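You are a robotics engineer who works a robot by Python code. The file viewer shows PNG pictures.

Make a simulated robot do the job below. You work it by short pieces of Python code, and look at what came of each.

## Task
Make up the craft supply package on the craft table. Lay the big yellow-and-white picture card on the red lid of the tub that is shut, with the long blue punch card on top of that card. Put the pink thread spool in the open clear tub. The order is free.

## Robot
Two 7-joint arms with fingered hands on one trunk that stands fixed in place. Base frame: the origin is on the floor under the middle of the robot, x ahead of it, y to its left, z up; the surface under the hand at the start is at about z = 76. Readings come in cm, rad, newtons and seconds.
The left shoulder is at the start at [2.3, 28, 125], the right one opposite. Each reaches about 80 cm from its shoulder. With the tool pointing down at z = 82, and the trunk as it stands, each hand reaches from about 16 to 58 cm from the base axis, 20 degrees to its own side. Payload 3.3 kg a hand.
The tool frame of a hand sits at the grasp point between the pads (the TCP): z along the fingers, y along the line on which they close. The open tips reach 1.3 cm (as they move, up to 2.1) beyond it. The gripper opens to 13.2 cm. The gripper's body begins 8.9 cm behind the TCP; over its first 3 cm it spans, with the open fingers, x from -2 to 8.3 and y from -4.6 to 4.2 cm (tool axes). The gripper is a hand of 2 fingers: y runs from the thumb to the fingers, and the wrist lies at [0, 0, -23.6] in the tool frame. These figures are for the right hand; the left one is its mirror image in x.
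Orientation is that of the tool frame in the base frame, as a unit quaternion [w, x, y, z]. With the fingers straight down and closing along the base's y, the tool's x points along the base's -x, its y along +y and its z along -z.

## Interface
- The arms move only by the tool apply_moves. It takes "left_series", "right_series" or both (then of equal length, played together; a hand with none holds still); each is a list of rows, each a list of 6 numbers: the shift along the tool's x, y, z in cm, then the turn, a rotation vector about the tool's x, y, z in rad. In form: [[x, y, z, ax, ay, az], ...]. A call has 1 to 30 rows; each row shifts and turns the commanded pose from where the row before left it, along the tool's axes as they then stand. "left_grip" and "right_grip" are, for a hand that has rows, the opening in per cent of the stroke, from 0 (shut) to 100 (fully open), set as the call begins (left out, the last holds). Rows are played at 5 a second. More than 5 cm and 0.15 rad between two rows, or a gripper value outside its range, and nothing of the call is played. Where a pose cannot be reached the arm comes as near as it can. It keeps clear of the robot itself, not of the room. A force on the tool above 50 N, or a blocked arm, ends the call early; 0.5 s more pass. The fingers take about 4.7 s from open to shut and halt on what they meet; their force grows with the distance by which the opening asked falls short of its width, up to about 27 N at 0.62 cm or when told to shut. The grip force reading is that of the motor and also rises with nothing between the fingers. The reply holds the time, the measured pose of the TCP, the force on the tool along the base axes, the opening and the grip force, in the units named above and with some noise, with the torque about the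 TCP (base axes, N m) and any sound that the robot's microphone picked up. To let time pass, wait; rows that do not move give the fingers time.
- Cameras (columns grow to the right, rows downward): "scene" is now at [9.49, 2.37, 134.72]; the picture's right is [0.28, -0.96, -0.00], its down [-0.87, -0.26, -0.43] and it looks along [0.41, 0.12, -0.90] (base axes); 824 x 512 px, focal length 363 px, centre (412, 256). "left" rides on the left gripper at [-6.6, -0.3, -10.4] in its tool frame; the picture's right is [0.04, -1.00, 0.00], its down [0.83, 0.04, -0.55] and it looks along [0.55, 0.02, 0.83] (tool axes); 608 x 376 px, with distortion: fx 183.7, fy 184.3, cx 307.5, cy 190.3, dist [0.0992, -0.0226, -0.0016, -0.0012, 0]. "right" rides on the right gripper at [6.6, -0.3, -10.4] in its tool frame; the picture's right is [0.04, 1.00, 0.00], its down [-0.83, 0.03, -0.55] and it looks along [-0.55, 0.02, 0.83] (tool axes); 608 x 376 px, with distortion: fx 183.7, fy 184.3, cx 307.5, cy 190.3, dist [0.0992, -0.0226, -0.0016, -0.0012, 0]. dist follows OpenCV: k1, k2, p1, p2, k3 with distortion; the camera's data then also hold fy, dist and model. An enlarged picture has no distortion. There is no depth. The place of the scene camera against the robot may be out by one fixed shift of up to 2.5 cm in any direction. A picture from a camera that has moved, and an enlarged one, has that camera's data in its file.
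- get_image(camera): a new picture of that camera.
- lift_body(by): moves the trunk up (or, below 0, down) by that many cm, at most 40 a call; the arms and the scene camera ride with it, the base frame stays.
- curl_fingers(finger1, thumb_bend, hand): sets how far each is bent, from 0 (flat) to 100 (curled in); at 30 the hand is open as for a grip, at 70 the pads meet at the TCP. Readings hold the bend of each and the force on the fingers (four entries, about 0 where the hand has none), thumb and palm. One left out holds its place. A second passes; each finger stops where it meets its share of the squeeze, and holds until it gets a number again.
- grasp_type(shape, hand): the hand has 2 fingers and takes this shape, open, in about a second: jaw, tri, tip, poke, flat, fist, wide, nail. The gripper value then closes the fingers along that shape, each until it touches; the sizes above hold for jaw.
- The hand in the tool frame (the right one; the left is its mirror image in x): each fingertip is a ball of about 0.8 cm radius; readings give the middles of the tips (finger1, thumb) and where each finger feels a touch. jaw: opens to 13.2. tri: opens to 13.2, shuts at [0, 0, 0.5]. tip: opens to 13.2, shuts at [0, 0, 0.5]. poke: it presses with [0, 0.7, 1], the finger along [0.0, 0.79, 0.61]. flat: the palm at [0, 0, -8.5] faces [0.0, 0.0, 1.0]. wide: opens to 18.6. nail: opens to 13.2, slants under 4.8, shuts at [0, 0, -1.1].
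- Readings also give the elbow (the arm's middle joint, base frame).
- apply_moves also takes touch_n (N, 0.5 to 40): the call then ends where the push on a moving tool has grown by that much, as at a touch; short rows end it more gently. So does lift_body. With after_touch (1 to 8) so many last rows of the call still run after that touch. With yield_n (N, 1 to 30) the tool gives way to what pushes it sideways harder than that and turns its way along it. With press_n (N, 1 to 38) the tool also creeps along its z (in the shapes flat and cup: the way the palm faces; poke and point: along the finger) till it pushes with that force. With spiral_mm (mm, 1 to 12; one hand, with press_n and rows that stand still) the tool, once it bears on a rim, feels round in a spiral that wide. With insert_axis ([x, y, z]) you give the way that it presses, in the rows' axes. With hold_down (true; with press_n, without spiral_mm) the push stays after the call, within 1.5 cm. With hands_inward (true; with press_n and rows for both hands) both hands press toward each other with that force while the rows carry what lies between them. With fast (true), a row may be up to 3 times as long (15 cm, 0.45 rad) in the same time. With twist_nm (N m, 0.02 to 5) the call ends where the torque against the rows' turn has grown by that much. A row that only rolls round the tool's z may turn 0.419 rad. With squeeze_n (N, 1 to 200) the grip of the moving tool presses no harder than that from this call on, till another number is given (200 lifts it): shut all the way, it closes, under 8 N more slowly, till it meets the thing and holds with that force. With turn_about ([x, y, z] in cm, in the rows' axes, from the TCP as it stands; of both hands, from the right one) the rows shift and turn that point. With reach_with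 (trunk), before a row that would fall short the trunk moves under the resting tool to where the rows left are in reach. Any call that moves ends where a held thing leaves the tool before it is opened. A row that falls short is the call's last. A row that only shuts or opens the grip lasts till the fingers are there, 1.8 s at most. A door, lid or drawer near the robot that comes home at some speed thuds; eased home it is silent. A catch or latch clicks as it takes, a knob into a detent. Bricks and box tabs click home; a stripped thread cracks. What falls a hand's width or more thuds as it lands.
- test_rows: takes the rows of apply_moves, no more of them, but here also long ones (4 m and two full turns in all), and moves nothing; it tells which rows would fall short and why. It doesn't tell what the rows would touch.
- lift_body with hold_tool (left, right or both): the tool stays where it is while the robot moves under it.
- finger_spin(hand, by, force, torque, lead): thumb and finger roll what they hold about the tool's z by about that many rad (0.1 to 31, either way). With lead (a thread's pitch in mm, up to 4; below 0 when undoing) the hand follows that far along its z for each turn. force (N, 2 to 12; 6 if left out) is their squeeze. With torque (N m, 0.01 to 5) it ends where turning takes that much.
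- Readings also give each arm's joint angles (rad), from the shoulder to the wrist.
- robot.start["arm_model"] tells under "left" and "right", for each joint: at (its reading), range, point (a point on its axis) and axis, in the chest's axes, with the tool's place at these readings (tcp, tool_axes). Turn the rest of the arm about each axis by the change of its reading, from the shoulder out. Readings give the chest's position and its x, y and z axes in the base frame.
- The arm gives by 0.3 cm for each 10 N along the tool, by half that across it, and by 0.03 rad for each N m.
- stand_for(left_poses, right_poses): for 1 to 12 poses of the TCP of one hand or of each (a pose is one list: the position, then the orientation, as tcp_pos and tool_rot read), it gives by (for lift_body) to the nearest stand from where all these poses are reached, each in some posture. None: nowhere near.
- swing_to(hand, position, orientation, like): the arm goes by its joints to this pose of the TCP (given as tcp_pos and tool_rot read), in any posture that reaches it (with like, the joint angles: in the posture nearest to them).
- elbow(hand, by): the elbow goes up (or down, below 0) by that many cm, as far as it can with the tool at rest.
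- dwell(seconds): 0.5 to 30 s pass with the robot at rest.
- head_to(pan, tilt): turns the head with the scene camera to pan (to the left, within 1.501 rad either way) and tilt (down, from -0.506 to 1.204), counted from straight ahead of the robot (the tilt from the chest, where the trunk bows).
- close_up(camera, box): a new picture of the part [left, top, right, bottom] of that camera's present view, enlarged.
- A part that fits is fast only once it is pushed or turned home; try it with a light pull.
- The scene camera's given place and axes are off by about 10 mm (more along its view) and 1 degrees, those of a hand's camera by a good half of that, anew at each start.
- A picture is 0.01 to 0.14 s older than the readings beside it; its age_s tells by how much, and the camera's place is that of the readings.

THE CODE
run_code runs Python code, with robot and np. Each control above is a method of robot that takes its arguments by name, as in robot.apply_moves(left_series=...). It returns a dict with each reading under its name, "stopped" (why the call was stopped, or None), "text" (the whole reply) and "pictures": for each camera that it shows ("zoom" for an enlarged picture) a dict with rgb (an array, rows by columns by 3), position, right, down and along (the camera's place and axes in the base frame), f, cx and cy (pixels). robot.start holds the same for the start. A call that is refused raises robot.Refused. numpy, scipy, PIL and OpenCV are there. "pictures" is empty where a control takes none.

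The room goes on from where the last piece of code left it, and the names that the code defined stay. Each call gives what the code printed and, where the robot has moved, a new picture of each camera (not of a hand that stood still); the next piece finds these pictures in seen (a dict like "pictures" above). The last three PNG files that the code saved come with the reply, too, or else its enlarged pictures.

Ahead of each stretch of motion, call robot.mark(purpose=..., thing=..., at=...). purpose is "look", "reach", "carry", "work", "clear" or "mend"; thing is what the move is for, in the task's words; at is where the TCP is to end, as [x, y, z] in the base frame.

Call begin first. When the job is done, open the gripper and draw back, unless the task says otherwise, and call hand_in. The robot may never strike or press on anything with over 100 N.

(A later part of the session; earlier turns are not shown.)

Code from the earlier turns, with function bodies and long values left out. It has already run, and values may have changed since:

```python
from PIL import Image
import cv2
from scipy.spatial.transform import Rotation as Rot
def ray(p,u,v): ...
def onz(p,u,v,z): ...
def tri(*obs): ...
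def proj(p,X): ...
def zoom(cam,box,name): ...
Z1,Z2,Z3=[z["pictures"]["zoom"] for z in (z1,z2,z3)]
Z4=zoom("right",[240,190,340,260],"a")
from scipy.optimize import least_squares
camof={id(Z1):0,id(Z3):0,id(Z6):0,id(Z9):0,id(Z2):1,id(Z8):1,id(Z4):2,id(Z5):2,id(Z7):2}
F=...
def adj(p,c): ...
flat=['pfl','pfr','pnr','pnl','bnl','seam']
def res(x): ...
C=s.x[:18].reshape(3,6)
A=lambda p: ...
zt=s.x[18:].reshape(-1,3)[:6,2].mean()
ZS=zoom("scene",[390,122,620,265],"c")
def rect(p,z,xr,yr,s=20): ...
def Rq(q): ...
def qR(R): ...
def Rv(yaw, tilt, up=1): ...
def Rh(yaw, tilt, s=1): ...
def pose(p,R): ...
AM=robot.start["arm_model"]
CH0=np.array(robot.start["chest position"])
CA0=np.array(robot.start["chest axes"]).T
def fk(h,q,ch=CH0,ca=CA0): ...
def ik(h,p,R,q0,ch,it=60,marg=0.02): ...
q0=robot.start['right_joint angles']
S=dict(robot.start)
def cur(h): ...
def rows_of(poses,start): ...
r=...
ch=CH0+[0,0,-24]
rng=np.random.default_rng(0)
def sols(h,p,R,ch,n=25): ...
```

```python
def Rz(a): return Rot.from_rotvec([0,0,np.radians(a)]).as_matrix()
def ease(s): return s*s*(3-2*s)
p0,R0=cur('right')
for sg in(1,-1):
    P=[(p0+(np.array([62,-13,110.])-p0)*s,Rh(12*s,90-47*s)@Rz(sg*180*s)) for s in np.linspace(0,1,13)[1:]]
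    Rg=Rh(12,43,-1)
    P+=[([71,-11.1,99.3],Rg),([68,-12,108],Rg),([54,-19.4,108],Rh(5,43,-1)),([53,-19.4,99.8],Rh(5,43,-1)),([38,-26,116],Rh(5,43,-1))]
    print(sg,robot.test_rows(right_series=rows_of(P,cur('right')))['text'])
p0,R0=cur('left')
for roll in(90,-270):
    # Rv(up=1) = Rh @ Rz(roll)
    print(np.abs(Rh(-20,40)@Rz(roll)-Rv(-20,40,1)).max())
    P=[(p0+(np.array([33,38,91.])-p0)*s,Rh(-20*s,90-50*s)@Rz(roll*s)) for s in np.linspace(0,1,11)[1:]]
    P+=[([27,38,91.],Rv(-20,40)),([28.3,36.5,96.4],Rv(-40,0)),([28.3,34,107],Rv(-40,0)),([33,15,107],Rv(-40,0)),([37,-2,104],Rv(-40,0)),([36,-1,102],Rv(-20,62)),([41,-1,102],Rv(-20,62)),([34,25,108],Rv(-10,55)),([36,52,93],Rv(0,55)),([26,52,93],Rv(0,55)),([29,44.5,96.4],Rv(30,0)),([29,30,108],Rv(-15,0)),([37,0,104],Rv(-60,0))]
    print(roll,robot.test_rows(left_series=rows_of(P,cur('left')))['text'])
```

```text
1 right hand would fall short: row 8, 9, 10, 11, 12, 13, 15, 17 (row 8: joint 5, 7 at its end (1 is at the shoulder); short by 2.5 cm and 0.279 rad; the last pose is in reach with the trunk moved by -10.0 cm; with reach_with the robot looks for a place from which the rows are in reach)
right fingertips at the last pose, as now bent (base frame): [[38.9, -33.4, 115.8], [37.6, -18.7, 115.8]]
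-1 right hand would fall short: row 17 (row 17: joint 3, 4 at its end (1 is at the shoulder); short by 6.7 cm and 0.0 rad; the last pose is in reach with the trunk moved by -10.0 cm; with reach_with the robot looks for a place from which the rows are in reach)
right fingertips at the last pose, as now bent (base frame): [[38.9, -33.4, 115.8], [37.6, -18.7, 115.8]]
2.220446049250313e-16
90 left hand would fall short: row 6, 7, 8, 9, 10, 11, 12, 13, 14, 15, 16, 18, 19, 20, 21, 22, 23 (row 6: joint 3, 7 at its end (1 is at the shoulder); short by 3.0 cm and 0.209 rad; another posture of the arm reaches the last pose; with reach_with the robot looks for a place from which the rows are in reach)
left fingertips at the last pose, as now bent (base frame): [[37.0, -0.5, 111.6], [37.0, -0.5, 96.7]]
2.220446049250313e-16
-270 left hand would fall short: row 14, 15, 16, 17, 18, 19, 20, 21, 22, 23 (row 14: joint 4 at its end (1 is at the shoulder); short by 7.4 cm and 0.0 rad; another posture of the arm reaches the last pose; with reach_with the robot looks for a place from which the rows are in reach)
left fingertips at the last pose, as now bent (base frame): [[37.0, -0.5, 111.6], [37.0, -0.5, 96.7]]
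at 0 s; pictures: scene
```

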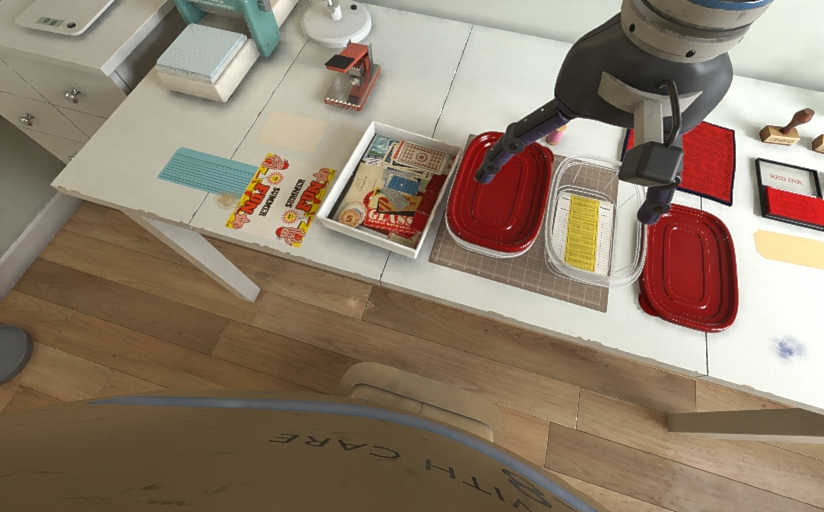

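```python
from scipy.interpolate import PchipInterpolator
from scipy.spatial.transform import Slerp
def ang(A_,B_): return np.linalg.norm(Rot.from_matrix(A_.T@B_).as_rotvec())
def sample(f,v=3.5,w=0.14,ramp=2):
    ss=np.linspace(0,1,301);P=[f(s) for s in ss]
    L=np.r_[0,np.cumsum([max(np.linalg.norm(b[0]-a[0])/v,ang(a[1],b[1])/w,1e-9) for a,b in zip(P,P[1:])])]
    n=1
    while True:
        wts=np.array([min(1,(i+1)/(ramp+1),(n-i)/(ramp+1)) for i in range(n)])
        if wts.sum()>=L[-1]:break
        n+=1
    return [f(s) for s in np.interp(np.cumsum(wts)/wts.sum()*L[-1],L,ss)]
def spline(W,v=3.5,w=0.14):
    t=np.r_[0,np.cumsum([max(np.linalg.norm(np.array(b[0])-a[0])/v,ang(a[1],b[1])/w,1e-3) for a,b in zip(W,W[1:])])];t/=t[-1]
    pp=PchipInterpolator(t,np.array([a[0] for a in W],float));sl=Slerp(t,Rot.from_matrix([a[1] for a in W]))
    return lambda s:(pp(min(1,s)),sl(min(1,s)).as_matrix())
def show(r,h):
    S.update({k:v for k,v in r.items() if k not in('pictures','text')})
    print('stopped',r['stopped'],'t',r.get('clock'),{k[len(h)+1:]:r[k] for k in r if k.startswith(h+'_')},'chest',r.get('chest position'))
def play(h,poses,grip=None,**kw):
    a={h+'_series':rows_of(poses,cur(h))}
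    if grip is not None:a[h+'_grip']=grip
    r=robot.apply_moves(**a,**kw);show(r,h);return r
def go(h,W,v=3.5,w=0.14,grip=None,ramp=2,**kw):
    P=sample(spline([cur(h)]+[(np.array(p,float),R) for p,R in W],v,w),v,w,ramp);print(len(P),'rows')
    return play(h,P,grip,**kw)
p0,R0=cur('right');Rg=Rh(12,43,-1)
P=sample(lambda s:(p0+(np.array([61.5,-13.1,110.])-p0)*s,Rh(12*s,90-47*s)@Rz(-180*s)));print(len(P))
t=robot.test_rows(right_series=rows_of(P,cur('right')))['text'];print(t)
if t.startswith('every'):
    robot.mark(purpose="reach",thing="pink thread spool",at=[71,-11.1,79])
    play('right',P,grip=50)
    r=robot.lift_body(by=-20);show(r,'right');show(r,'left');print(r['chest axes'])
```

```text
27
every row is in reach
right fingertips at the last pose, as now bent (base frame): [[63.3, -20.4, 109.8], [60.2, -5.9, 109.8]]
stopped None t 5.9 {'tcp_pos': [61.65, -13.06, 110.1], 'tool_rot': [-0.041, 0.911, 0.096, 0.398], 'force': [0.0, 0.1, -0.4], 'wrist_torque': [0.02, 0.01, 0.04], 'opening': 6.49, 'finger_force': 0.0, 'shape': 'jaw', 'bend': [50.0, 50.0], 'finger forces': [0.0, 0.1, 0.0, 0.0, 0.0, 0.0], 'fingertips': [[0.06, 3.95, 0.53], [-0.03, -4.17, 0.51]], 'joint angles': [2.094, 0.265, -2.15, 1.531, -0.75, -0.22, -2.059], 'elbow': [28.33, -33.29, 137.82]} chest [0.83, 0.09, 124.94]
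stopped None t 8.8 {'tcp_pos': [61.48, -13.07, 90.01], 'tool_rot': [-0.043, 0.912, 0.096, 0.397], 'force': [1.0, 0.1, 0.2], 'wrist_torque': [0.01, 0.01, -0.02], 'opening': 6.49, 'finger_force': 0.0, 'shape': 'jaw', 'bend': [50.0, 50.0], 'finger forces': [0.1, 0.0, 0.0, 0.1, 0.1, 0.0], 'fingertips': [[0.06, 3.95, 0.53], [-0.03, -4.17, 0.51]], 'joint angles': [2.021, 0.363, -1.843, 1.581, -0.979, -0.363, -2.161], 'elbow': [30.54, -35.9, 114.09]} chest [2.34, 0.02, 105.13]
stopped None t 8.8 {'tcp_pos': [44.43, 35.28, 98.24], 'tool_rot': [-0.001, 0.001, 1.0, -0.001], 'force': [0.3, -0.4, -0.1], 'wrist_torque': [0.01, 0.0, 0.01], 'opening': 13.19, 'finger_force': 0.2, 'shape': 'jaw', 'bend': [30.0, 30.0], 'finger forces': [0.0, 0.0, 0.0, 0.0, 0.0, 0.1], 'fingertips': [[0.05, 7.37, 0.48], [0.0, -7.49, 0.45]], 'joint angles': [2.604, 0.372, -2.541, 1.299, -1.393, 0.948, -2.573], 'elbow': [21.9, 37.07, 126.05]} chest [2.34, 0.02, 105.13]
[[0.9958, 0.0, -0.0913], [0.0, 1.0, -0.0005], [0.0913, 0.0005, 0.9958]]
at 9 s; pictures: scene, right, left
```

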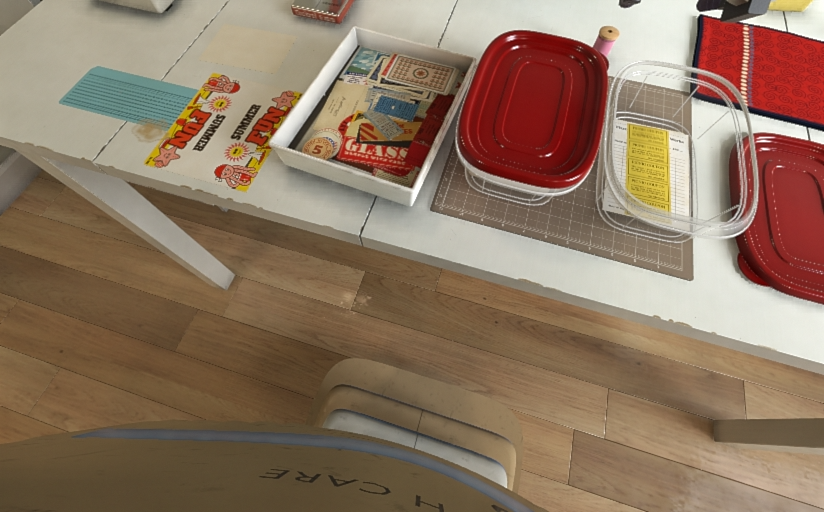

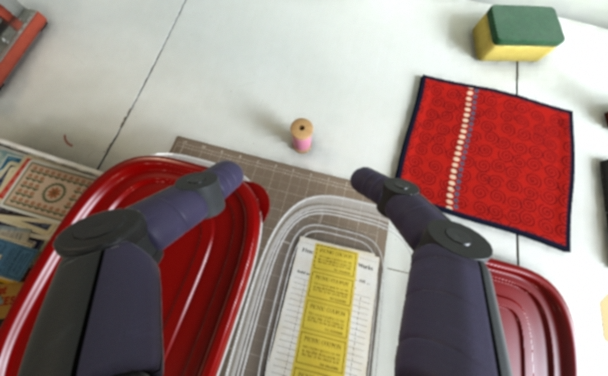

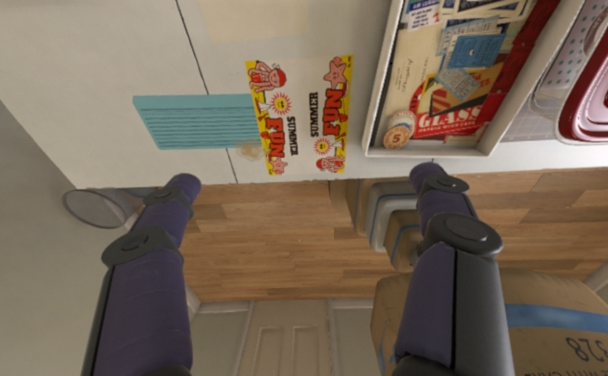

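```python
seen1=dict(seen)
Y1=zoom("right",[170,100,410,250],"a")
Y2=zoom("scene",[480,10,720,160],"b")
Y3=zoom("left",[120,35,430,200],"c")
```

```text
at 9 s; pictures: a.png, b.png, c.png
```

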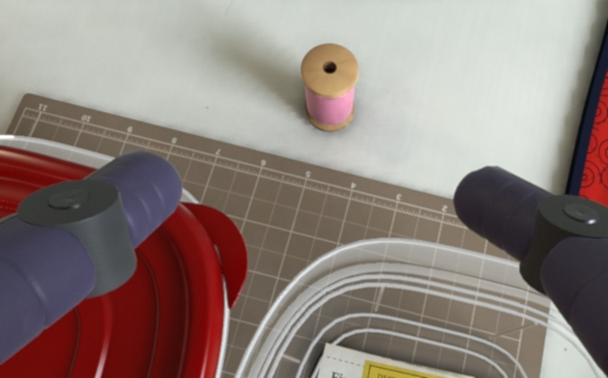

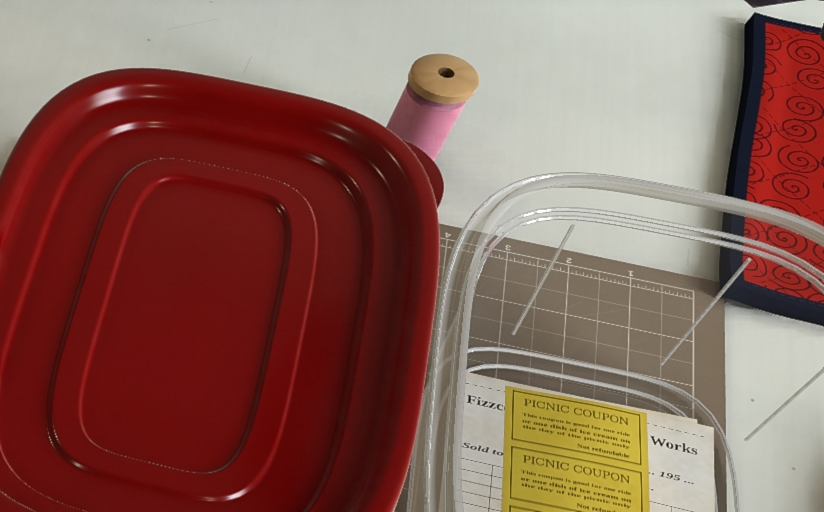

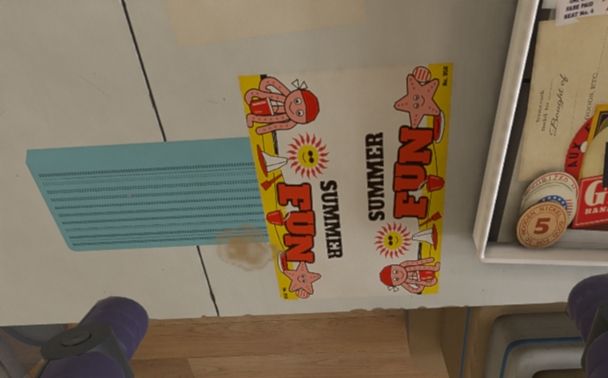

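```python
camof.update({id(Y1):2,id(Y2):0,id(Y3):1,id(seen1['scene']):0,id(seen1['left']):1,id(seen1['right']):2})
def adj(p,c):
    q=dict(p);B=np.column_stack([p['right'],p['down'],p['along']]);R=B@cv2.Rodrigues(np.array(c[3:],float))[0]
    q['position']=p['position']+B@c[:3];q['right'],q['down'],q['along']=R.T
    return q
F['pfl'].append((Y3,238,75));F['pfr'].append((Y3,453,63));F['pnr'].append((Y3,438,293));F['pnl'].append((Y3,281,299));F['bnl'].append((Y3,71,252));F['seam'].append((Y3,218,316));F['coin'].append((Y3,541,227))
F['cfl']=[(Z3,467,243),(Y2,505,386),(Y1,365,360)];F['cfr'].append((Y2,647,412))
F['spool']=[(Z4,271,302),(Y1,330,67.5),(Y2,446,73)]
F['matfl']=[(ZS,285,42),(Y1,26,93)]
F['matl'].append((seen1['scene'],431,210));F['matr'].append((seen1['scene'],693,280))
pR,RR=cur('right');pL,RL=cur('left')
KN=[(Z3,[34.1,0.92,106.07],243,195,6),(Z3,[34.1,-13.89,106.12],660,297,6),(Y1,pR+RR@[0,3.98,.5],486,197,2),(Y1,pR+RR@[0,-4.15,.5],150,183,2)]
def bundle():
    global C,PT,zt
    names=list(F)
    x0=np.concatenate([np.zeros(18)]+[tri(*F[n])[0] for n in names])
    def res(x):
        C=x[:18].reshape(3,6);P=x[18:].reshape(-1,3);r=[];cache={}
        def a(p):
            if id(p) not in cache:cache[id(p)]=adj(p,C[camof[id(p)]])
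            return cache[id(p)]
        for n,X in zip(names,P):
            for p,u,v in F[n]: r+=list((proj(a(p),X)-[u,v])/(0.8+p['f']/1000))
        for p,X,u,v,sg in KN: r+=list((proj(a(p),X)-[u,v])/sg)
        r+=list(C[0,:3]/1.5)+list(C[0,3:]/0.012)
        for i in(1,2): r+=list(C[i,:3]/0.4)+list(C[i,3:]/0.007)
        zs=np.array([P[names.index(n),2] for n in flat]+[P[names.index(n),2]-0.2 for n in('matl','matr','matfl')])
        return np.array(r+list((zs-zs.mean())/0.05)+[(zs.mean()-ZT[0])/ZT[1]])
    s=least_squares(res,x0,loss='soft_l1');C=s.x[:18].reshape(3,6);PT=dict(zip(names,s.x[18:].reshape(-1,3)));zt=np.mean([PT[n][2] for n in flat])
    print(np.round(C,3).tolist(),s.cost,np.abs(res(s.x)).max(),zt);print(PT)
ZT=(76,0.5);bundle()
print('spool base',onz(A(Y1),330,112,zt+.2),'dia',57/Y1['f']*((PT['spool']-A(Y1)['position'])@A(Y1)['along']))
print('edge',[onz(A(Y3),*uv,zt) for uv in[(0,326),(190,318),(450,306),(560,301)]])
print('blue',[onz(A(Y3),*uv,zt) for uv in[(71,252),(26,165),(28,150),(247,137),(270,242)]])
Image.fromarray(np.hstack([rect(A(seen1['scene']),z,(34,76),(-32,8),13) for z in(76.8,83)])).save('a.png')
```

```text
[[1.479, -1.211, 1.229, -0.008, -0.0, -0.011], [-0.209, 0.534, 1.188, 0.007, -0.002, 0.005], [0.489, 0.309, 1.331, 0.004, 0.003, -0.004]] 20.28063262175374 3.326511452881952 75.94083567257115
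{'pfl': array([50.72, 43.7 , 75.95]), 'pfr': array([50.72, 28.76, 75.95]), 'pnr': array([32.89, 28.71, 75.95]), 'pnl': array([32.89, 43.61, 75.91]), 'bnl': array([38.6 , 61.42, 75.94]), 'seam': array([31.32, 50.15, 75.93]), 'coin': array([39.78, 21.46, 78.49]), 'matl': array([37.08,  5.95, 76.14]), 'matr': array([ 36.88, -24.54,  76.14]), 'pc': array([56.97, 13.23, 78.36]), 'cfl': array([ 57.96, -15.97,  76.81]), 'cfr': array([ 58.14, -21.36,  76.9 ]), 'cnr': array([ 43.24, -21.99,  76.69]), 'spool': array([ 70.74, -10.96,  80.51]), 'matfl': array([67.51,  5.74, 76.14])}
spool base [ 70.66 -11.    76.14] dia 2.7193732202345986
edge [array([31.33, 72.03, 75.94]), array([31.32, 52.89, 75.94]), array([31.42, 27.42, 75.94]), array([31.45, 16.92, 75.94])]
blue [array([38.59, 61.38, 75.94]), array([45.77, 61.55, 75.94]), array([46.81, 60.83, 75.94]), array([46.89, 43.89, 75.94]), array([38.64, 43.64, 75.94])]
at 9 s; pictures: a.png
```

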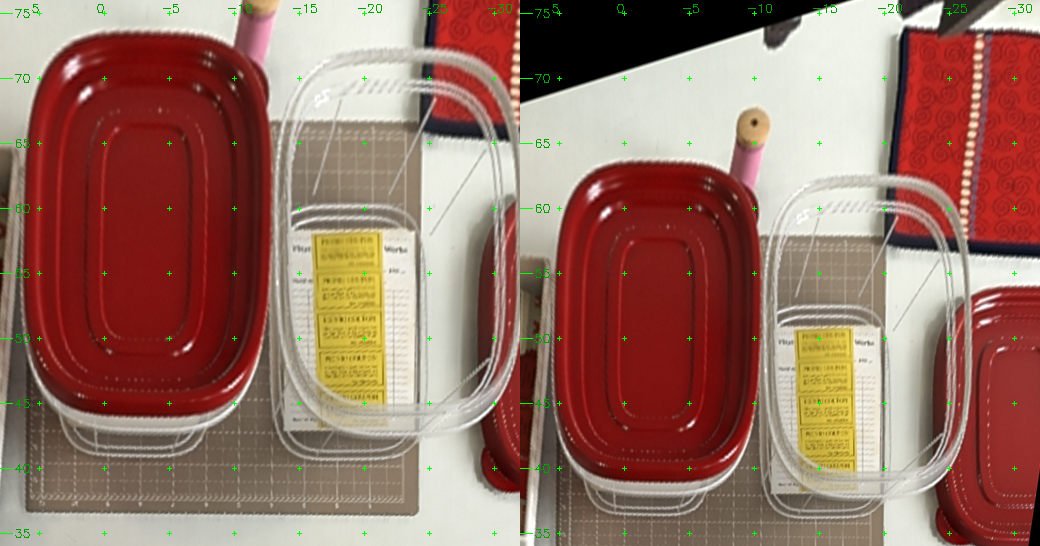

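```python
Rg=Rh(9,50,-1);G=np.array([70.7,-11.0,78.9])-0.5*Rg[:,2]
W=[(G-6*Rg[:,2]+[0,0,1],Rg),(G,Rg)]
t=robot.test_rows(right_series=rows_of(W+[(G+[-1.5,0,5],Rg),(G+[-5,-2,9.5],Rg),([55,-18.5,89],Rg),([51.5,-18.8,80],Rg)],cur('right')))['text'];print(t)
if t.startswith('every'):
    robot.mark(purpose="reach",thing="pink thread spool",at=G.tolist())
    go('right',W,v=2.2)
    Y4=zoom("right",[200,110,400,235],"a")
```

```text
every row is in reach
right fingertips at the last pose, as now bent (base frame): [[52.3, -22.8, 79.8], [51.1, -14.8, 79.7]]
9 rows
stopped None t 11.2 {'tcp_pos': [70.58, -10.92, 79.4], 'tool_rot': [-0.024, 0.937, 0.073, 0.342], 'force': [0.6, -0.2, -0.8], 'wrist_torque': [0.03, 0.0, -0.04], 'opening': 6.49, 'finger_force': 0.0, 'shape': 'jaw', 'bend': [50.0, 50.0], 'finger forces': [0.0, 0.0, 0.1, 0.1, 0.1, 0.0], 'fingertips': [[0.06, 3.95, 0.53], [-0.03, -4.17, 0.51]], 'joint angles': [1.719, -0.096, -2.028, 0.541, -0.773, 0.024, -2.492], 'elbow': [32.97, -22.72, 105.57]} chest [2.39, 0.07, 105.12]
at 11 s; pictures: scene, right, a.png
```

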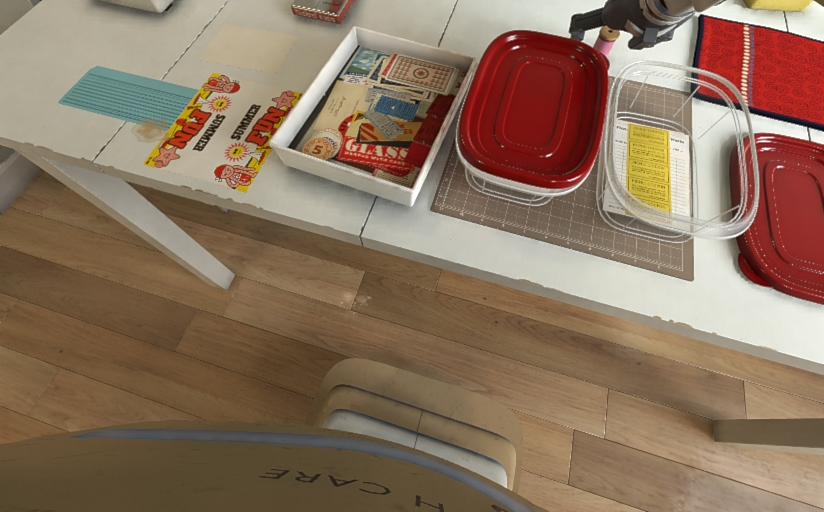

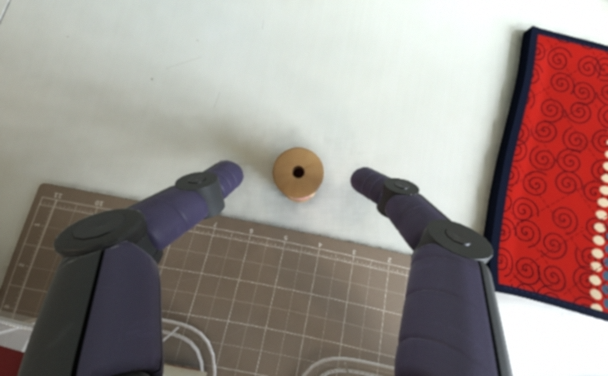

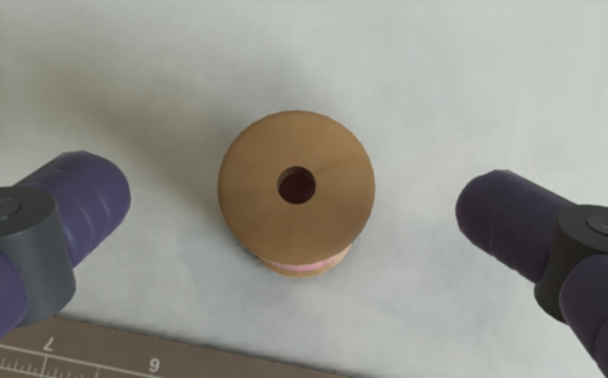

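```python
r=robot.apply_moves(right_series=[[0]*6],right_grip=0,squeeze_n=9);show(r,'right')
if 1.8<r['right_opening']<3.0 and r['right_finger_force']>4:
    Rp=Rh(3,50,-1);T=np.array([51.2,-18.8,79.4+0.8])
    robot.mark(purpose="carry",thing="pink thread spool",at=T.tolist())
    go('right',[(G+[-1.2,0,5],Rg),(G+[-5,-2,9.5],Rg),([56,-18,89],Rp),(T+[0.3,0,4.5],Rp),(T+[0,0,1.0],Rp)],v=3)
    Y5=zoom("scene",[570,60,790,250],"a")
```

```text
stopped None t 14.1 {'tcp_pos': [70.57, -10.91, 79.39], 'tool_rot': [-0.025, 0.936, 0.073, 0.342], 'force': [0.3, 0.4, -0.6], 'mean force': [-0.04, -0.19, 0.09], 'wrist_torque': [0.0, 0.04, -0.02], 'opening': 1.41, 'finger_force': 8.7, 'shape': 'jaw', 'bend': [65.0, 67.0], 'finger forces': [7.7, 0.0, 0.0, 0.0, 7.7, 0.1], 'fingertips': [[0.01, 1.59, 0.52], [0.02, -1.18, 0.34]], 'touch': [[-0.05, 1.18, 0.48], [0.08, -0.62, 0.4]], 'joint angles': [1.719, -0.096, -2.028, 0.543, -0.773, 0.023, -2.491], 'elbow': [32.97, -22.72, 105.57]} chest [2.46, 0.19, 104.92]
at 14 s; pictures: scene, right
```

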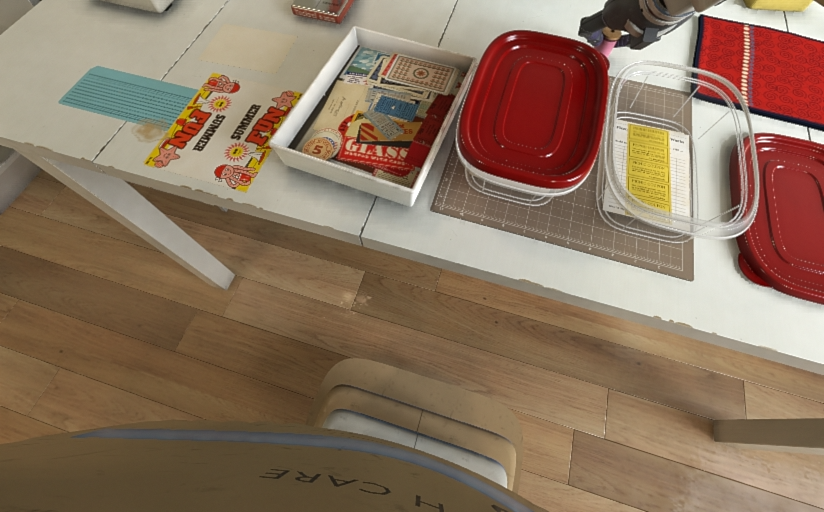

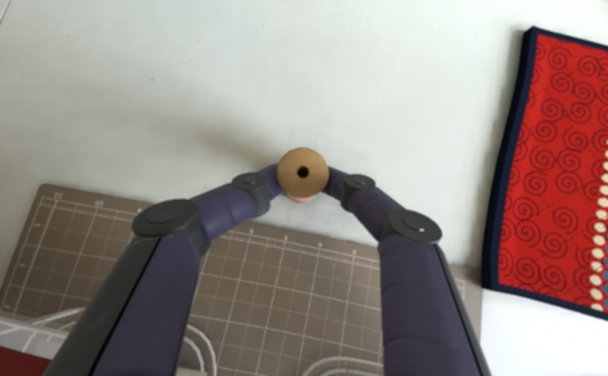

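```python
Rp=Rh(3,50,-1);T=np.array([51.2,-18.8,79.4+0.8])
robot.mark(purpose="carry",thing="pink thread spool",at=T.tolist())
go('right',[(G+[-1.2,0,5],Rg),(G+[-5,-2,9.5],Rg),([56,-18,89],Rp),(T+[0.3,0,4.5],Rp),(T+[0,0,0.8],Rp)],v=3)
Y5=zoom("scene",[570,60,790,250],"a")
```

```text
13 rows
stopped None t 17.9 {'tcp_pos': [51.09, -19.09, 81.08], 'tool_rot': [-0.011, 0.94, 0.024, 0.34], 'force': [-0.5, 0.1, -0.2], 'wrist_torque': [0.01, 0.0, 0.01], 'opening': 1.41, 'finger_force': 9.3, 'shape': 'jaw', 'bend': [65.0, 67.0], 'finger forces': [7.7, 0.0, 0.0, 0.0, 7.6, 0.1], 'fingertips': [[0.01, 1.59, 0.52], [0.02, -1.18, 0.34]], 'touch': [[-0.02, 1.07, 0.32], [0.04, -0.61, 0.38]], 'joint angles': [1.972, 0.482, -1.939, 2.037, -1.178, -0.543, -1.679], 'elbow': [29.8, -39.11, 112.19]} chest [2.25, -0.07, 104.91]
at 18 s; pictures: scene, right, a.png
```

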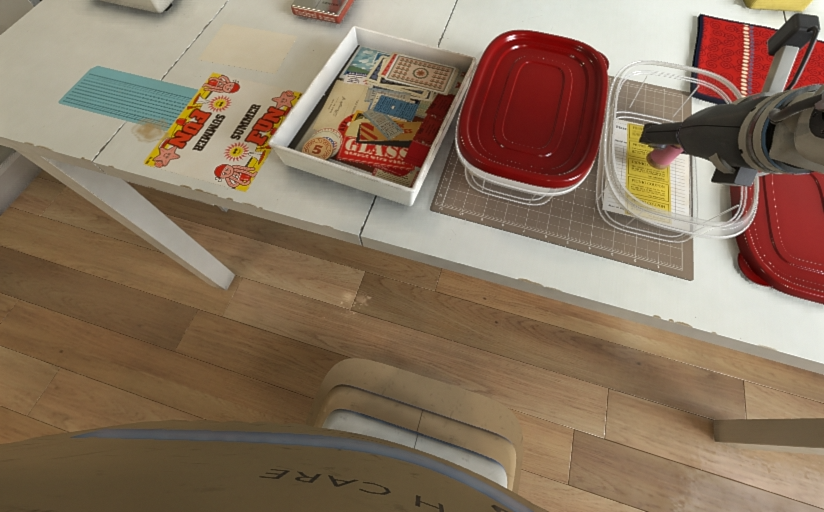

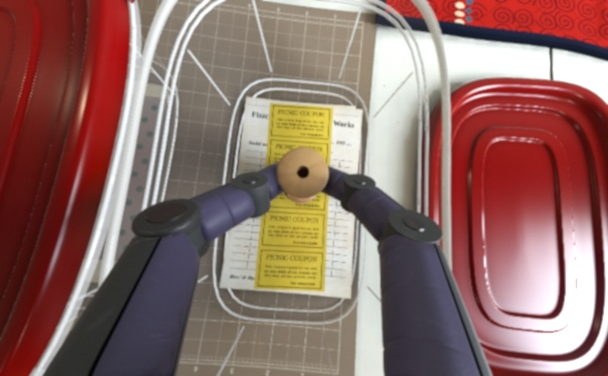

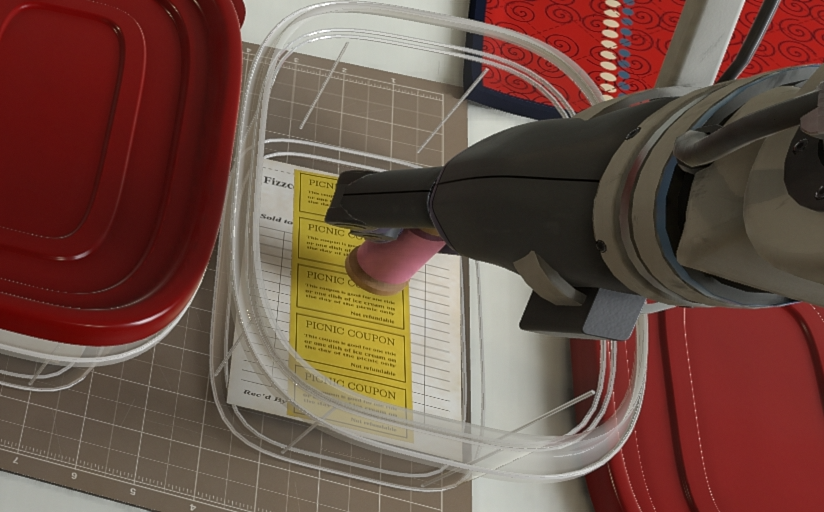

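```python
p,R=cur('right')
r=play('right',[(p+[0,0,-0.2*i],R) for i in range(1,9)],touch_n=2)
print(r['text'][:300])
```

```text
stopped stopped in row 8 (right hand): the force on the tool changed by as much as was asked; the commanded pose now lies on the row's line, as far along as the tool got t 20.1 {'tcp_pos': [51.03, -19.1, 79.91], 'tool_rot': [-0.01, 0.94, 0.024, 0.34], 'force': [-0.2, -0.1, 0.3], 'wrist_torque': [0.01, 0.02, 0.02], 'opening': 1.42, 'finger_force': 8.6, 'shape': 'jaw', 'bend': [65.0, 67.0], 'finger forces': [8.1, 0.1, 0.0, 0.1, 8.1, 0.0], 'fingertips': [[0.01, 1.59, 0.52], [0.02, -1.18, 0.34]], 'touch': [[0.04, 1.15, 0.37], [0.0, -0.55, 0.4]], 'joint angles': [1.939, 0.476, -1.951, 2.025, -1.159, -0.576, -1.693], 'elbow': [30.09, -38.96, 111.56]} chest [2.25, -0.06, 104.91]
clock: 20.1
left_tcp_pos: [44.41, 35.26, 98.2]
left_tool_rot: [-0.001, 0.001, 1.0, -0.001]
left_force: [0.1, 1.0, 0.6]
left_wrist_torque: [0.01, 0.0, 0.01]
left_opening: 13.19
left_finger_force: 0.0
left_shape: jaw
left_bend: [30.0, 30.0]
left_finger forces: [0.0, 0.0, 0.0, 0.0, 0.0, 0.0]
left_finge
at 20 s; pictures: scene, right
```

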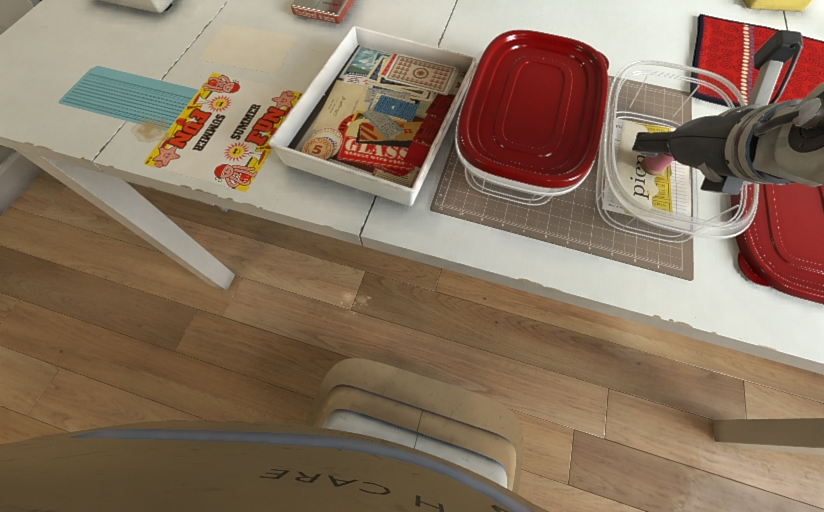

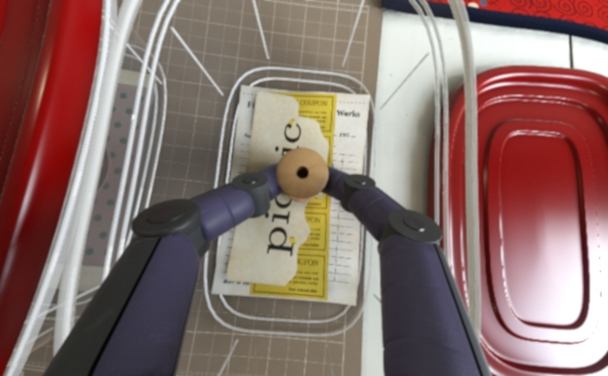

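```python
p,R=cur('right')
Wc=[(p+[-2,0,5],R),([47,-24,93],Rh(3,48,-1)),([45,-32,96],Rh(3,45,-1))]
t=robot.test_rows(right_series=rows_of(Wc,cur('right')))['text'];print(t)
robot.mark(purpose="clear",thing="pink thread spool",at=[45,-32,96])
r=robot.apply_moves(right_series=[[0]*6],right_grip=38);show(r,'right')
Y6=zoom("right",[190,60,420,330],"a")
```

```text
every row is in reach
right fingertips at the last pose, as now bent (base frame): [[45.3, -33.6, 95.5], [45.1, -30.8, 95.6]]
stopped None t 21.3 {'tcp_pos': [51.02, -19.09, 79.9], 'tool_rot': [-0.01, 0.94, 0.024, 0.339], 'force': [0.4, -0.2, 0.2], 'mean force': [-0.27, -0.05, 0.74], 'wrist_torque': [-0.01, 0.01, -0.04], 'opening': 5.0, 'finger_force': 0.1, 'shape': 'jaw', 'bend': [55.0, 55.0], 'finger forces': [0.0, 0.0, 0.1, 0.0, 0.0, 0.0], 'fingertips': [[0.04, 3.32, 0.55], [-0.03, -3.29, 0.52]], 'joint angles': [1.937, 0.476, -1.951, 2.025, -1.157, -0.576, -1.693], 'elbow': [30.09, -38.96, 111.56]} chest [2.26, -0.07, 104.91]
at 21 s; pictures: scene, right, a.png
```

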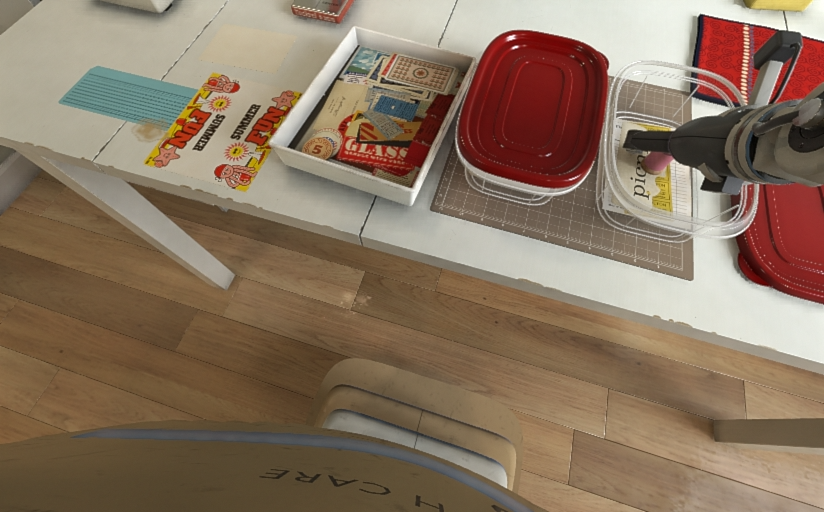

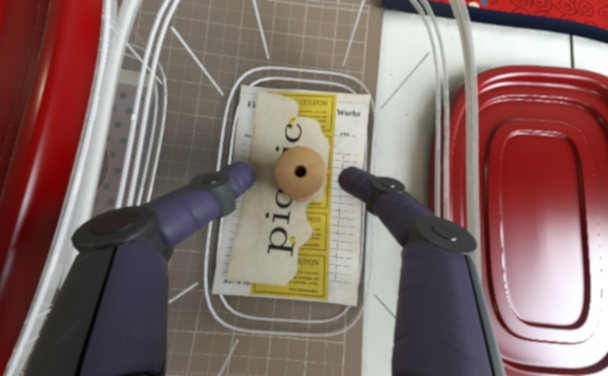

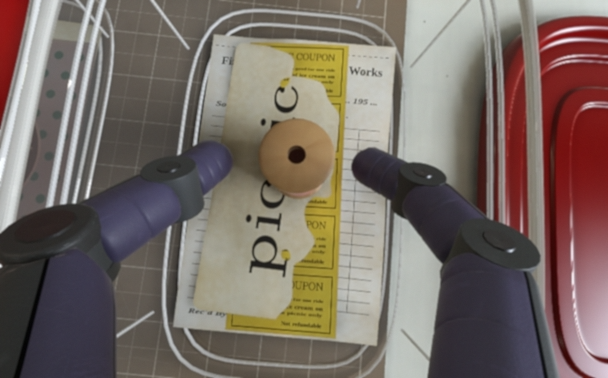

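```python
go('right',Wc,v=3.5)
ch=np.array(S['chest position']);ca=np.array(S['chest axes']).T
fk.__defaults__=(ch,ca)
print(fk('left',S['left_joint angles'])[0],S['left_tcp_pos'],S['left_joint angles'])
for up in(1,-1):
  for nm,p,R in[('drag',[33,38,71.5],Rv(-30,40,up)),('pick',[28.3,36.5,76.1],Rv(-45,0,up)),('mid',[30,18,85],Rv(-45,0,up)),('place',[37,-2,84],Rv(-45,0,up)),('push',[40,-1,82],Rv(-25,60,up)),('dragb',[36,52,73],Rv(0,55,up)),('pickb',[29.3,44.5,76.1],Rv(25,0,up)),('placeb',[37,0,84],Rv(-65,0,up))]:
    print(up,nm)
    ss=sols('left',p,R,ch,20)
    for q,pts in ss[::max(1,len(ss)//5)]: print('  ',q,pts[3],pts[5])
```

```text
9 rows
stopped None t 23.7 {'tcp_pos': [44.82, -32.12, 95.75], 'tool_rot': [-0.009, 0.924, 0.026, 0.382], 'force': [0.0, -0.4, -0.6], 'wrist_torque': [-0.02, -0.01, 0.01], 'opening': 5.03, 'finger_force': 0.0, 'shape': 'jaw', 'bend': [55.0, 55.0], 'finger forces': [0.0, 0.1, 0.0, 0.0, 0.1, 0.0], 'fingertips': [[0.04, 3.32, 0.55], [-0.03, -3.29, 0.52]], 'joint angles': [2.527, 1.04, -1.92, 2.4, -1.312, -0.164, -1.857], 'elbow': [15.56, -51.86, 117.43]} chest [2.18, -0.08, 104.92]
[43.87 35.06 98.56] [44.31, 35.21, 98.29] [2.601, 0.368, -2.545, 1.292, -1.393, 0.951, -2.576]
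1 drag
   [ 1.83  1.89 -2.42  2.23 -0.19 -0.08  1.05] [ -3.22  56.05 101.61] [17.33 47.05 86.7 ]
   [-0.21  1.81 -0.89  2.23  0.46 -0.09  1.15] [  6.82  56.6  109.07] [17.32 47.05 86.7 ]
   [-0.86  2.08 -0.61  2.21  0.92 -0.13  1.22] [ 15.43  54.01 110.52] [17.33 47.05 86.7 ]
   [-0.84  0.98  0.61  2.22 -0.64 -0.1   0.98] [-6.85 52.91 94.19] [17.32 47.05 86.7 ]
   [-0.42  0.61  0.76  2.19 -1.27 -0.18  0.9 ] [-5.61 46.19 84.13] [17.32 47.05 86.7 ]
   [ 1.93  0.77  2.47  2.19  1.41 -0.2   1.28] [ 23.23  49.36 108.05] [17.32 47.05 86.7 ]
1 pick
   [ 2.47  2.49 -2.55  1.75 -0.89  0.86  0.31] [-9.9  46.8  87.28] [11.59 53.22 76.11]
   [ 2.54  2.55 -2.48  1.72 -1.06  0.82  0.24] [-9.35 45.63 85.71] [11.59 53.22 76.11]
   [-0.51  1.39 -0.8   1.72  1.07  0.81  1.13] [ 1.2  56.08 97.78] [11.59 53.21 76.11]
   [-0.83  0.81  0.42  1.79 -0.42  0.93  0.51] [-9.98 49.79 91.26] [11.59 53.21 76.12]
   [-0.61  0.6   0.66  1.72 -1.05  0.82  0.25] [-9.37 45.64 85.73] [11.58 53.21 76.12]
1 mid
1 place
   [ 0.81  0.49 -1.89  2.21  1.03 -0.47  0.31] [20.98 39.09 84.18] [20.28 14.71 84.01]
   [ 0.46  0.51 -1.42  2.22  0.63 -0.42  0.24] [13.81 39.6  80.12] [20.29 14.72 84.02]
   [ 0.24  0.45 -1.13  2.23  0.38 -0.41  0.19] [ 9.12 38.18 78.09] [20.29 14.72 84.01]
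   [ 0.13  0.39 -0.98  2.23  0.24 -0.4   0.16] [ 6.52 36.78 77.2 ] [20.29 14.72 84.01]
   [-0.31 -0.38 -0.08  2.22 -0.89 -0.45 -0.05] [-4.11 16.91 78.9 ] [20.29 14.72 84.01]
1 push
   [ 2.44 -0.23 -2.22  1.98 -0.62 -0.1  -2.98] [ 24.58  18.85 123.33] [ 29.28   3.99 102.47]
1 dragb
   [ 1.54  1.79 -1.81  2.07 -0.64 -0.27  1.7 ] [  0.08  56.84 104.68] [22.45 52.   92.37]
   [ 1.27  1.78 -1.6   2.08 -0.56 -0.26  1.73] [  0.66  56.89 106.11] [22.44 51.99 92.37]
   [-0.46  2.23 -0.69  2.08  0.36 -0.24  2.01] [ 14.08  51.97 117.72] [22.44 52.   92.36]
   [-0.82  1.23  0.82  2.06 -0.94 -0.32  1.62] [-1.24 55.97 98.66] [22.45 52.   92.37]
   [-1.13  1.31  1.    2.07 -0.79 -0.29  1.66] [ -0.8   56.54 101.68] [22.45 52.   92.37]
   [ 0.56 -0.06  1.1   2.09  0.24 -1.99 -1.32] [18.23 28.73 79.54] [22.45 51.99 92.35]
   [ 2.1   0.48  2.19  2.04  1.15 -0.37  2.23] [ 26.86  43.18 114.  ] [22.45 52.   92.37]
1 pickb
   [-0.56  0.75 -0.73  2.18  1.43  0.04  0.33] [-8.24 46.28 85.6 ] [ 7.88 34.52 76.12]
   [-0.6   0.71 -0.65  2.19  1.37  0.05  0.33] [-9.31 45.54 85.6 ] [ 7.87 34.51 76.12]
   [-0.78 -0.06  0.23  2.23  0.24  0.16  0.18] [-16.67  26.82  83.91] [ 7.88 34.52 76.11]
   [2.59 2.39 2.4  2.18 1.45 0.04 0.33] [-8.06 46.39 85.6 ] [ 7.88 34.51 76.12]
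   [2.51 2.46 2.55 2.19 1.31 0.06 0.32] [-10.11  44.91  85.59] [ 7.88 34.52 76.11]
1 placeb
   [ 1.4   0.61 -2.38  2.11  0.91 -0.15  0.93] [27.29 42.96 96.57] [27.01 21.42 84.01]
   [ 1.17  0.74 -2.01  2.13  0.61 -0.1   0.86] [23.52 45.67 92.92] [27.01 21.42 84.01]
   [ 1.09  0.77 -1.89  2.13  0.53 -0.1   0.85] [22.38 46.12 91.82] [27.   21.43 84.02]
   [ 1.08  0.77 -1.88  2.13  0.52 -0.1   0.84] [22.3  46.15 91.73] [27.01 21.42 84.01]
   [ 0.6   0.76 -1.21  2.14  0.06 -0.07  0.74] [15.86 45.99 85.49] [27.01 21.42 84.01]
   [ 0.48  0.72 -1.03  2.14 -0.08 -0.07  0.71] [14.06 45.13 83.73] [27.01 21.42 84.01]
   [ 0.07  0.11 -0.11  2.1  -1.04 -0.17  0.49] [ 6.07 30.83 75.9 ] [27.01 21.42 84.01]
-1 drag
   [ 2.06  2.   -2.51  2.23 -0.37 -0.09 -2.12] [-5.11 55.02 98.72] [17.32 47.05 86.69]
   [ 0.41  1.75 -1.36  2.23  0.27 -0.08 -2.02] [  3.47  56.96 107.45] [17.31 47.05 86.69]
   [-0.82  2.05 -0.61  2.21  0.88 -0.12 -1.93] [ 14.66  54.34 110.53] [17.32 47.05 86.69]
   [-0.98  1.08  0.61  2.23 -0.48 -0.09 -2.14] [-5.94 54.29 97.01] [17.32 47.05 86.69]
   [-0.45  0.63  0.75  2.2  -1.23 -0.17 -2.24] [-5.89 46.6  84.62] [17.32 47.05 86.69]
   [-0.31  0.52  0.83  2.18 -1.45 -0.21 -2.26] [-3.98 44.14 81.87] [17.31 47.05 86.69]
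-1 pick
   [ 2.47  2.49 -2.55  1.75 -0.89  0.86 -2.83] [-9.91 46.8  87.28] [11.58 53.21 76.1 ]
   [ 2.51  2.52 -2.5   1.73 -0.99  0.83 -2.87] [-9.6  46.08 86.31] [11.58 53.21 76.1 ]
   [ 0.61  1.38 -2.17  1.64  1.45  0.67 -1.88] [ 6.24 55.95 97.3 ] [11.59 53.21 76.11]
   [-0.02  1.42 -1.4   1.69  1.24  0.76 -1.95] [ 3.39 56.16 97.68] [11.58 53.21 76.1 ]
   [-0.96  1.1   0.09  1.8   0.32  0.93 -2.32] [-6.29 53.84 96.  ] [11.58 53.21 76.1 ]
   [-0.88  0.87  0.36  1.8  -0.25  0.94 -2.56] [-9.53 50.8  92.54] [11.58 53.21 76.1 ]
-1 mid
-1 place
   [ 1.04  0.38 -2.2   2.19  1.32 -0.51 -2.79] [25.45 36.64 87.47] [20.28 14.71 84.  ]
   [ 0.73  0.51 -1.78  2.21  0.93 -0.45 -2.85] [19.35 39.52 83.15] [20.28 14.71 84.  ]
   [ 0.73  0.51 -1.78  2.21  0.93 -0.45 -2.85] [19.34 39.51 83.14] [20.27 14.71 84.01]
   [ 0.19  0.43 -1.07  2.23  0.32 -0.4  -2.96] [ 7.97 37.62 77.68] [20.28 14.71 84.  ]
   [ 0.11  0.38 -0.95  2.23  0.21 -0.4  -2.98] [ 5.98 36.43 77.04] [20.3  14.72 84.  ]
   [ 0.11  0.38 -0.95  2.23  0.2  -0.4  -2.98] [ 5.96 36.42 77.04] [20.3  14.73 84.  ]
   [ 0.11  0.38 -0.95  2.23  0.2  -0.4  -2.98] [ 5.94 36.4  77.03] [20.3  14.73 84.  ]
   [ 0.11  0.38 -0.95  2.23  0.2  -0.4  -2.98] [ 5.93 36.4  77.03] [20.3  14.73 84.  ]
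-1 push
   [ 2.37 -0.18 -2.14  1.98 -0.74 -0.12  0.12] [ 26.1   20.17 122.1 ] [ 29.27   4.   102.47]
-1 dragb
   [ 2.88  2.2  -2.43  2.01 -1.41 -0.45 -1.64] [ 0.38 52.53 89.61] [22.44 52.   92.36]
   [ 2.07  1.85 -2.18  2.06 -0.81 -0.3  -1.49] [ -0.91  56.46 101.18] [22.44 51.99 92.36]
   [ 1.47  1.78 -1.75  2.08 -0.62 -0.26 -1.43] [  0.23  56.86 105.08] [22.44 51.99 92.36]
   [-0.75  2.45 -0.78  2.07  0.74 -0.28 -1.02] [ 20.74  47.9  117.62] [22.44 51.99 92.36]
   [ 0.56 -0.06  1.1   2.09  0.24 -1.99  1.82] [18.23 28.72 79.53] [22.44 51.98 92.34]
   [ 1.89  0.36  2.04  2.01  1.43 -0.46 -0.85] [ 29.64  40.41 109.81] [22.44 51.99 92.36]
   [ 2.38  0.68  2.35  2.07  0.75 -0.28 -1.02] [ 20.97  47.75 117.56] [22.43 51.99 92.36]
-1 pickb
   [-0.55  0.75 -0.74  2.18  1.45  0.04 -2.81] [-8.06 46.39 85.6 ] [ 7.87 34.52 76.1 ]
   [-0.55  0.75 -0.74  2.18  1.44  0.04 -2.81] [-8.15 46.33 85.59] [ 7.88 34.51 76.1 ]
   [-0.79  0.34 -0.16  2.21  0.8   0.13 -2.88] [-15.75  37.06  85.08] [ 7.88 34.51 76.1 ]
   [-0.8   0.13  0.05  2.22  0.51  0.15 -2.92] [-16.95  31.75  84.54] [ 7.88 34.51 76.1 ]
   [-0.78 -0.06  0.23  2.23  0.24  0.16 -2.96] [-16.66  26.79  83.9 ] [ 7.87 34.51 76.1 ]
   [-0.74 -0.17  0.35  2.23  0.07  0.17 -2.98] [-15.81  23.8   83.46] [ 7.87 34.53 76.1 ]
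   [ 2.56  2.41  2.45  2.18  1.4   0.05 -2.81] [-8.78 45.91 85.59] [ 7.88 34.51 76.1 ]
   [ 2.56  2.41  2.45  2.18  1.4   0.05 -2.81] [-8.79 45.9  85.59] [ 7.88 34.51 76.1 ]
-1 placeb
   [ 1.46  0.56 -2.49  2.1   1.01 -0.16 -2.19] [28.36 41.73 97.59] [27.01 21.42 84.  ]
   [ 1.4   0.61 -2.38  2.11  0.91 -0.15 -2.21] [27.29 42.95 96.56] [27.01 21.42 84.  ]
   [ 1.17  0.74 -2.02  2.13  0.62 -0.1  -2.28] [23.58 45.64 92.97] [27.   21.42 84.  ]
   [ 0.82  0.79 -1.52  2.14  0.28 -0.08 -2.35] [18.86 46.6  88.4 ] [27.01 21.42 84.  ]
   [ 0.24  0.54 -0.62  2.13 -0.43 -0.09 -2.52] [ 9.93 41.29 79.7 ] [27.01 21.42 84.  ]
   [ 0.09  0.22 -0.22  2.11 -0.9  -0.14 -2.62] [ 6.51 33.55 76.36] [27.01 21.42 84.  ]
at 24 s; pictures: scene, right
```

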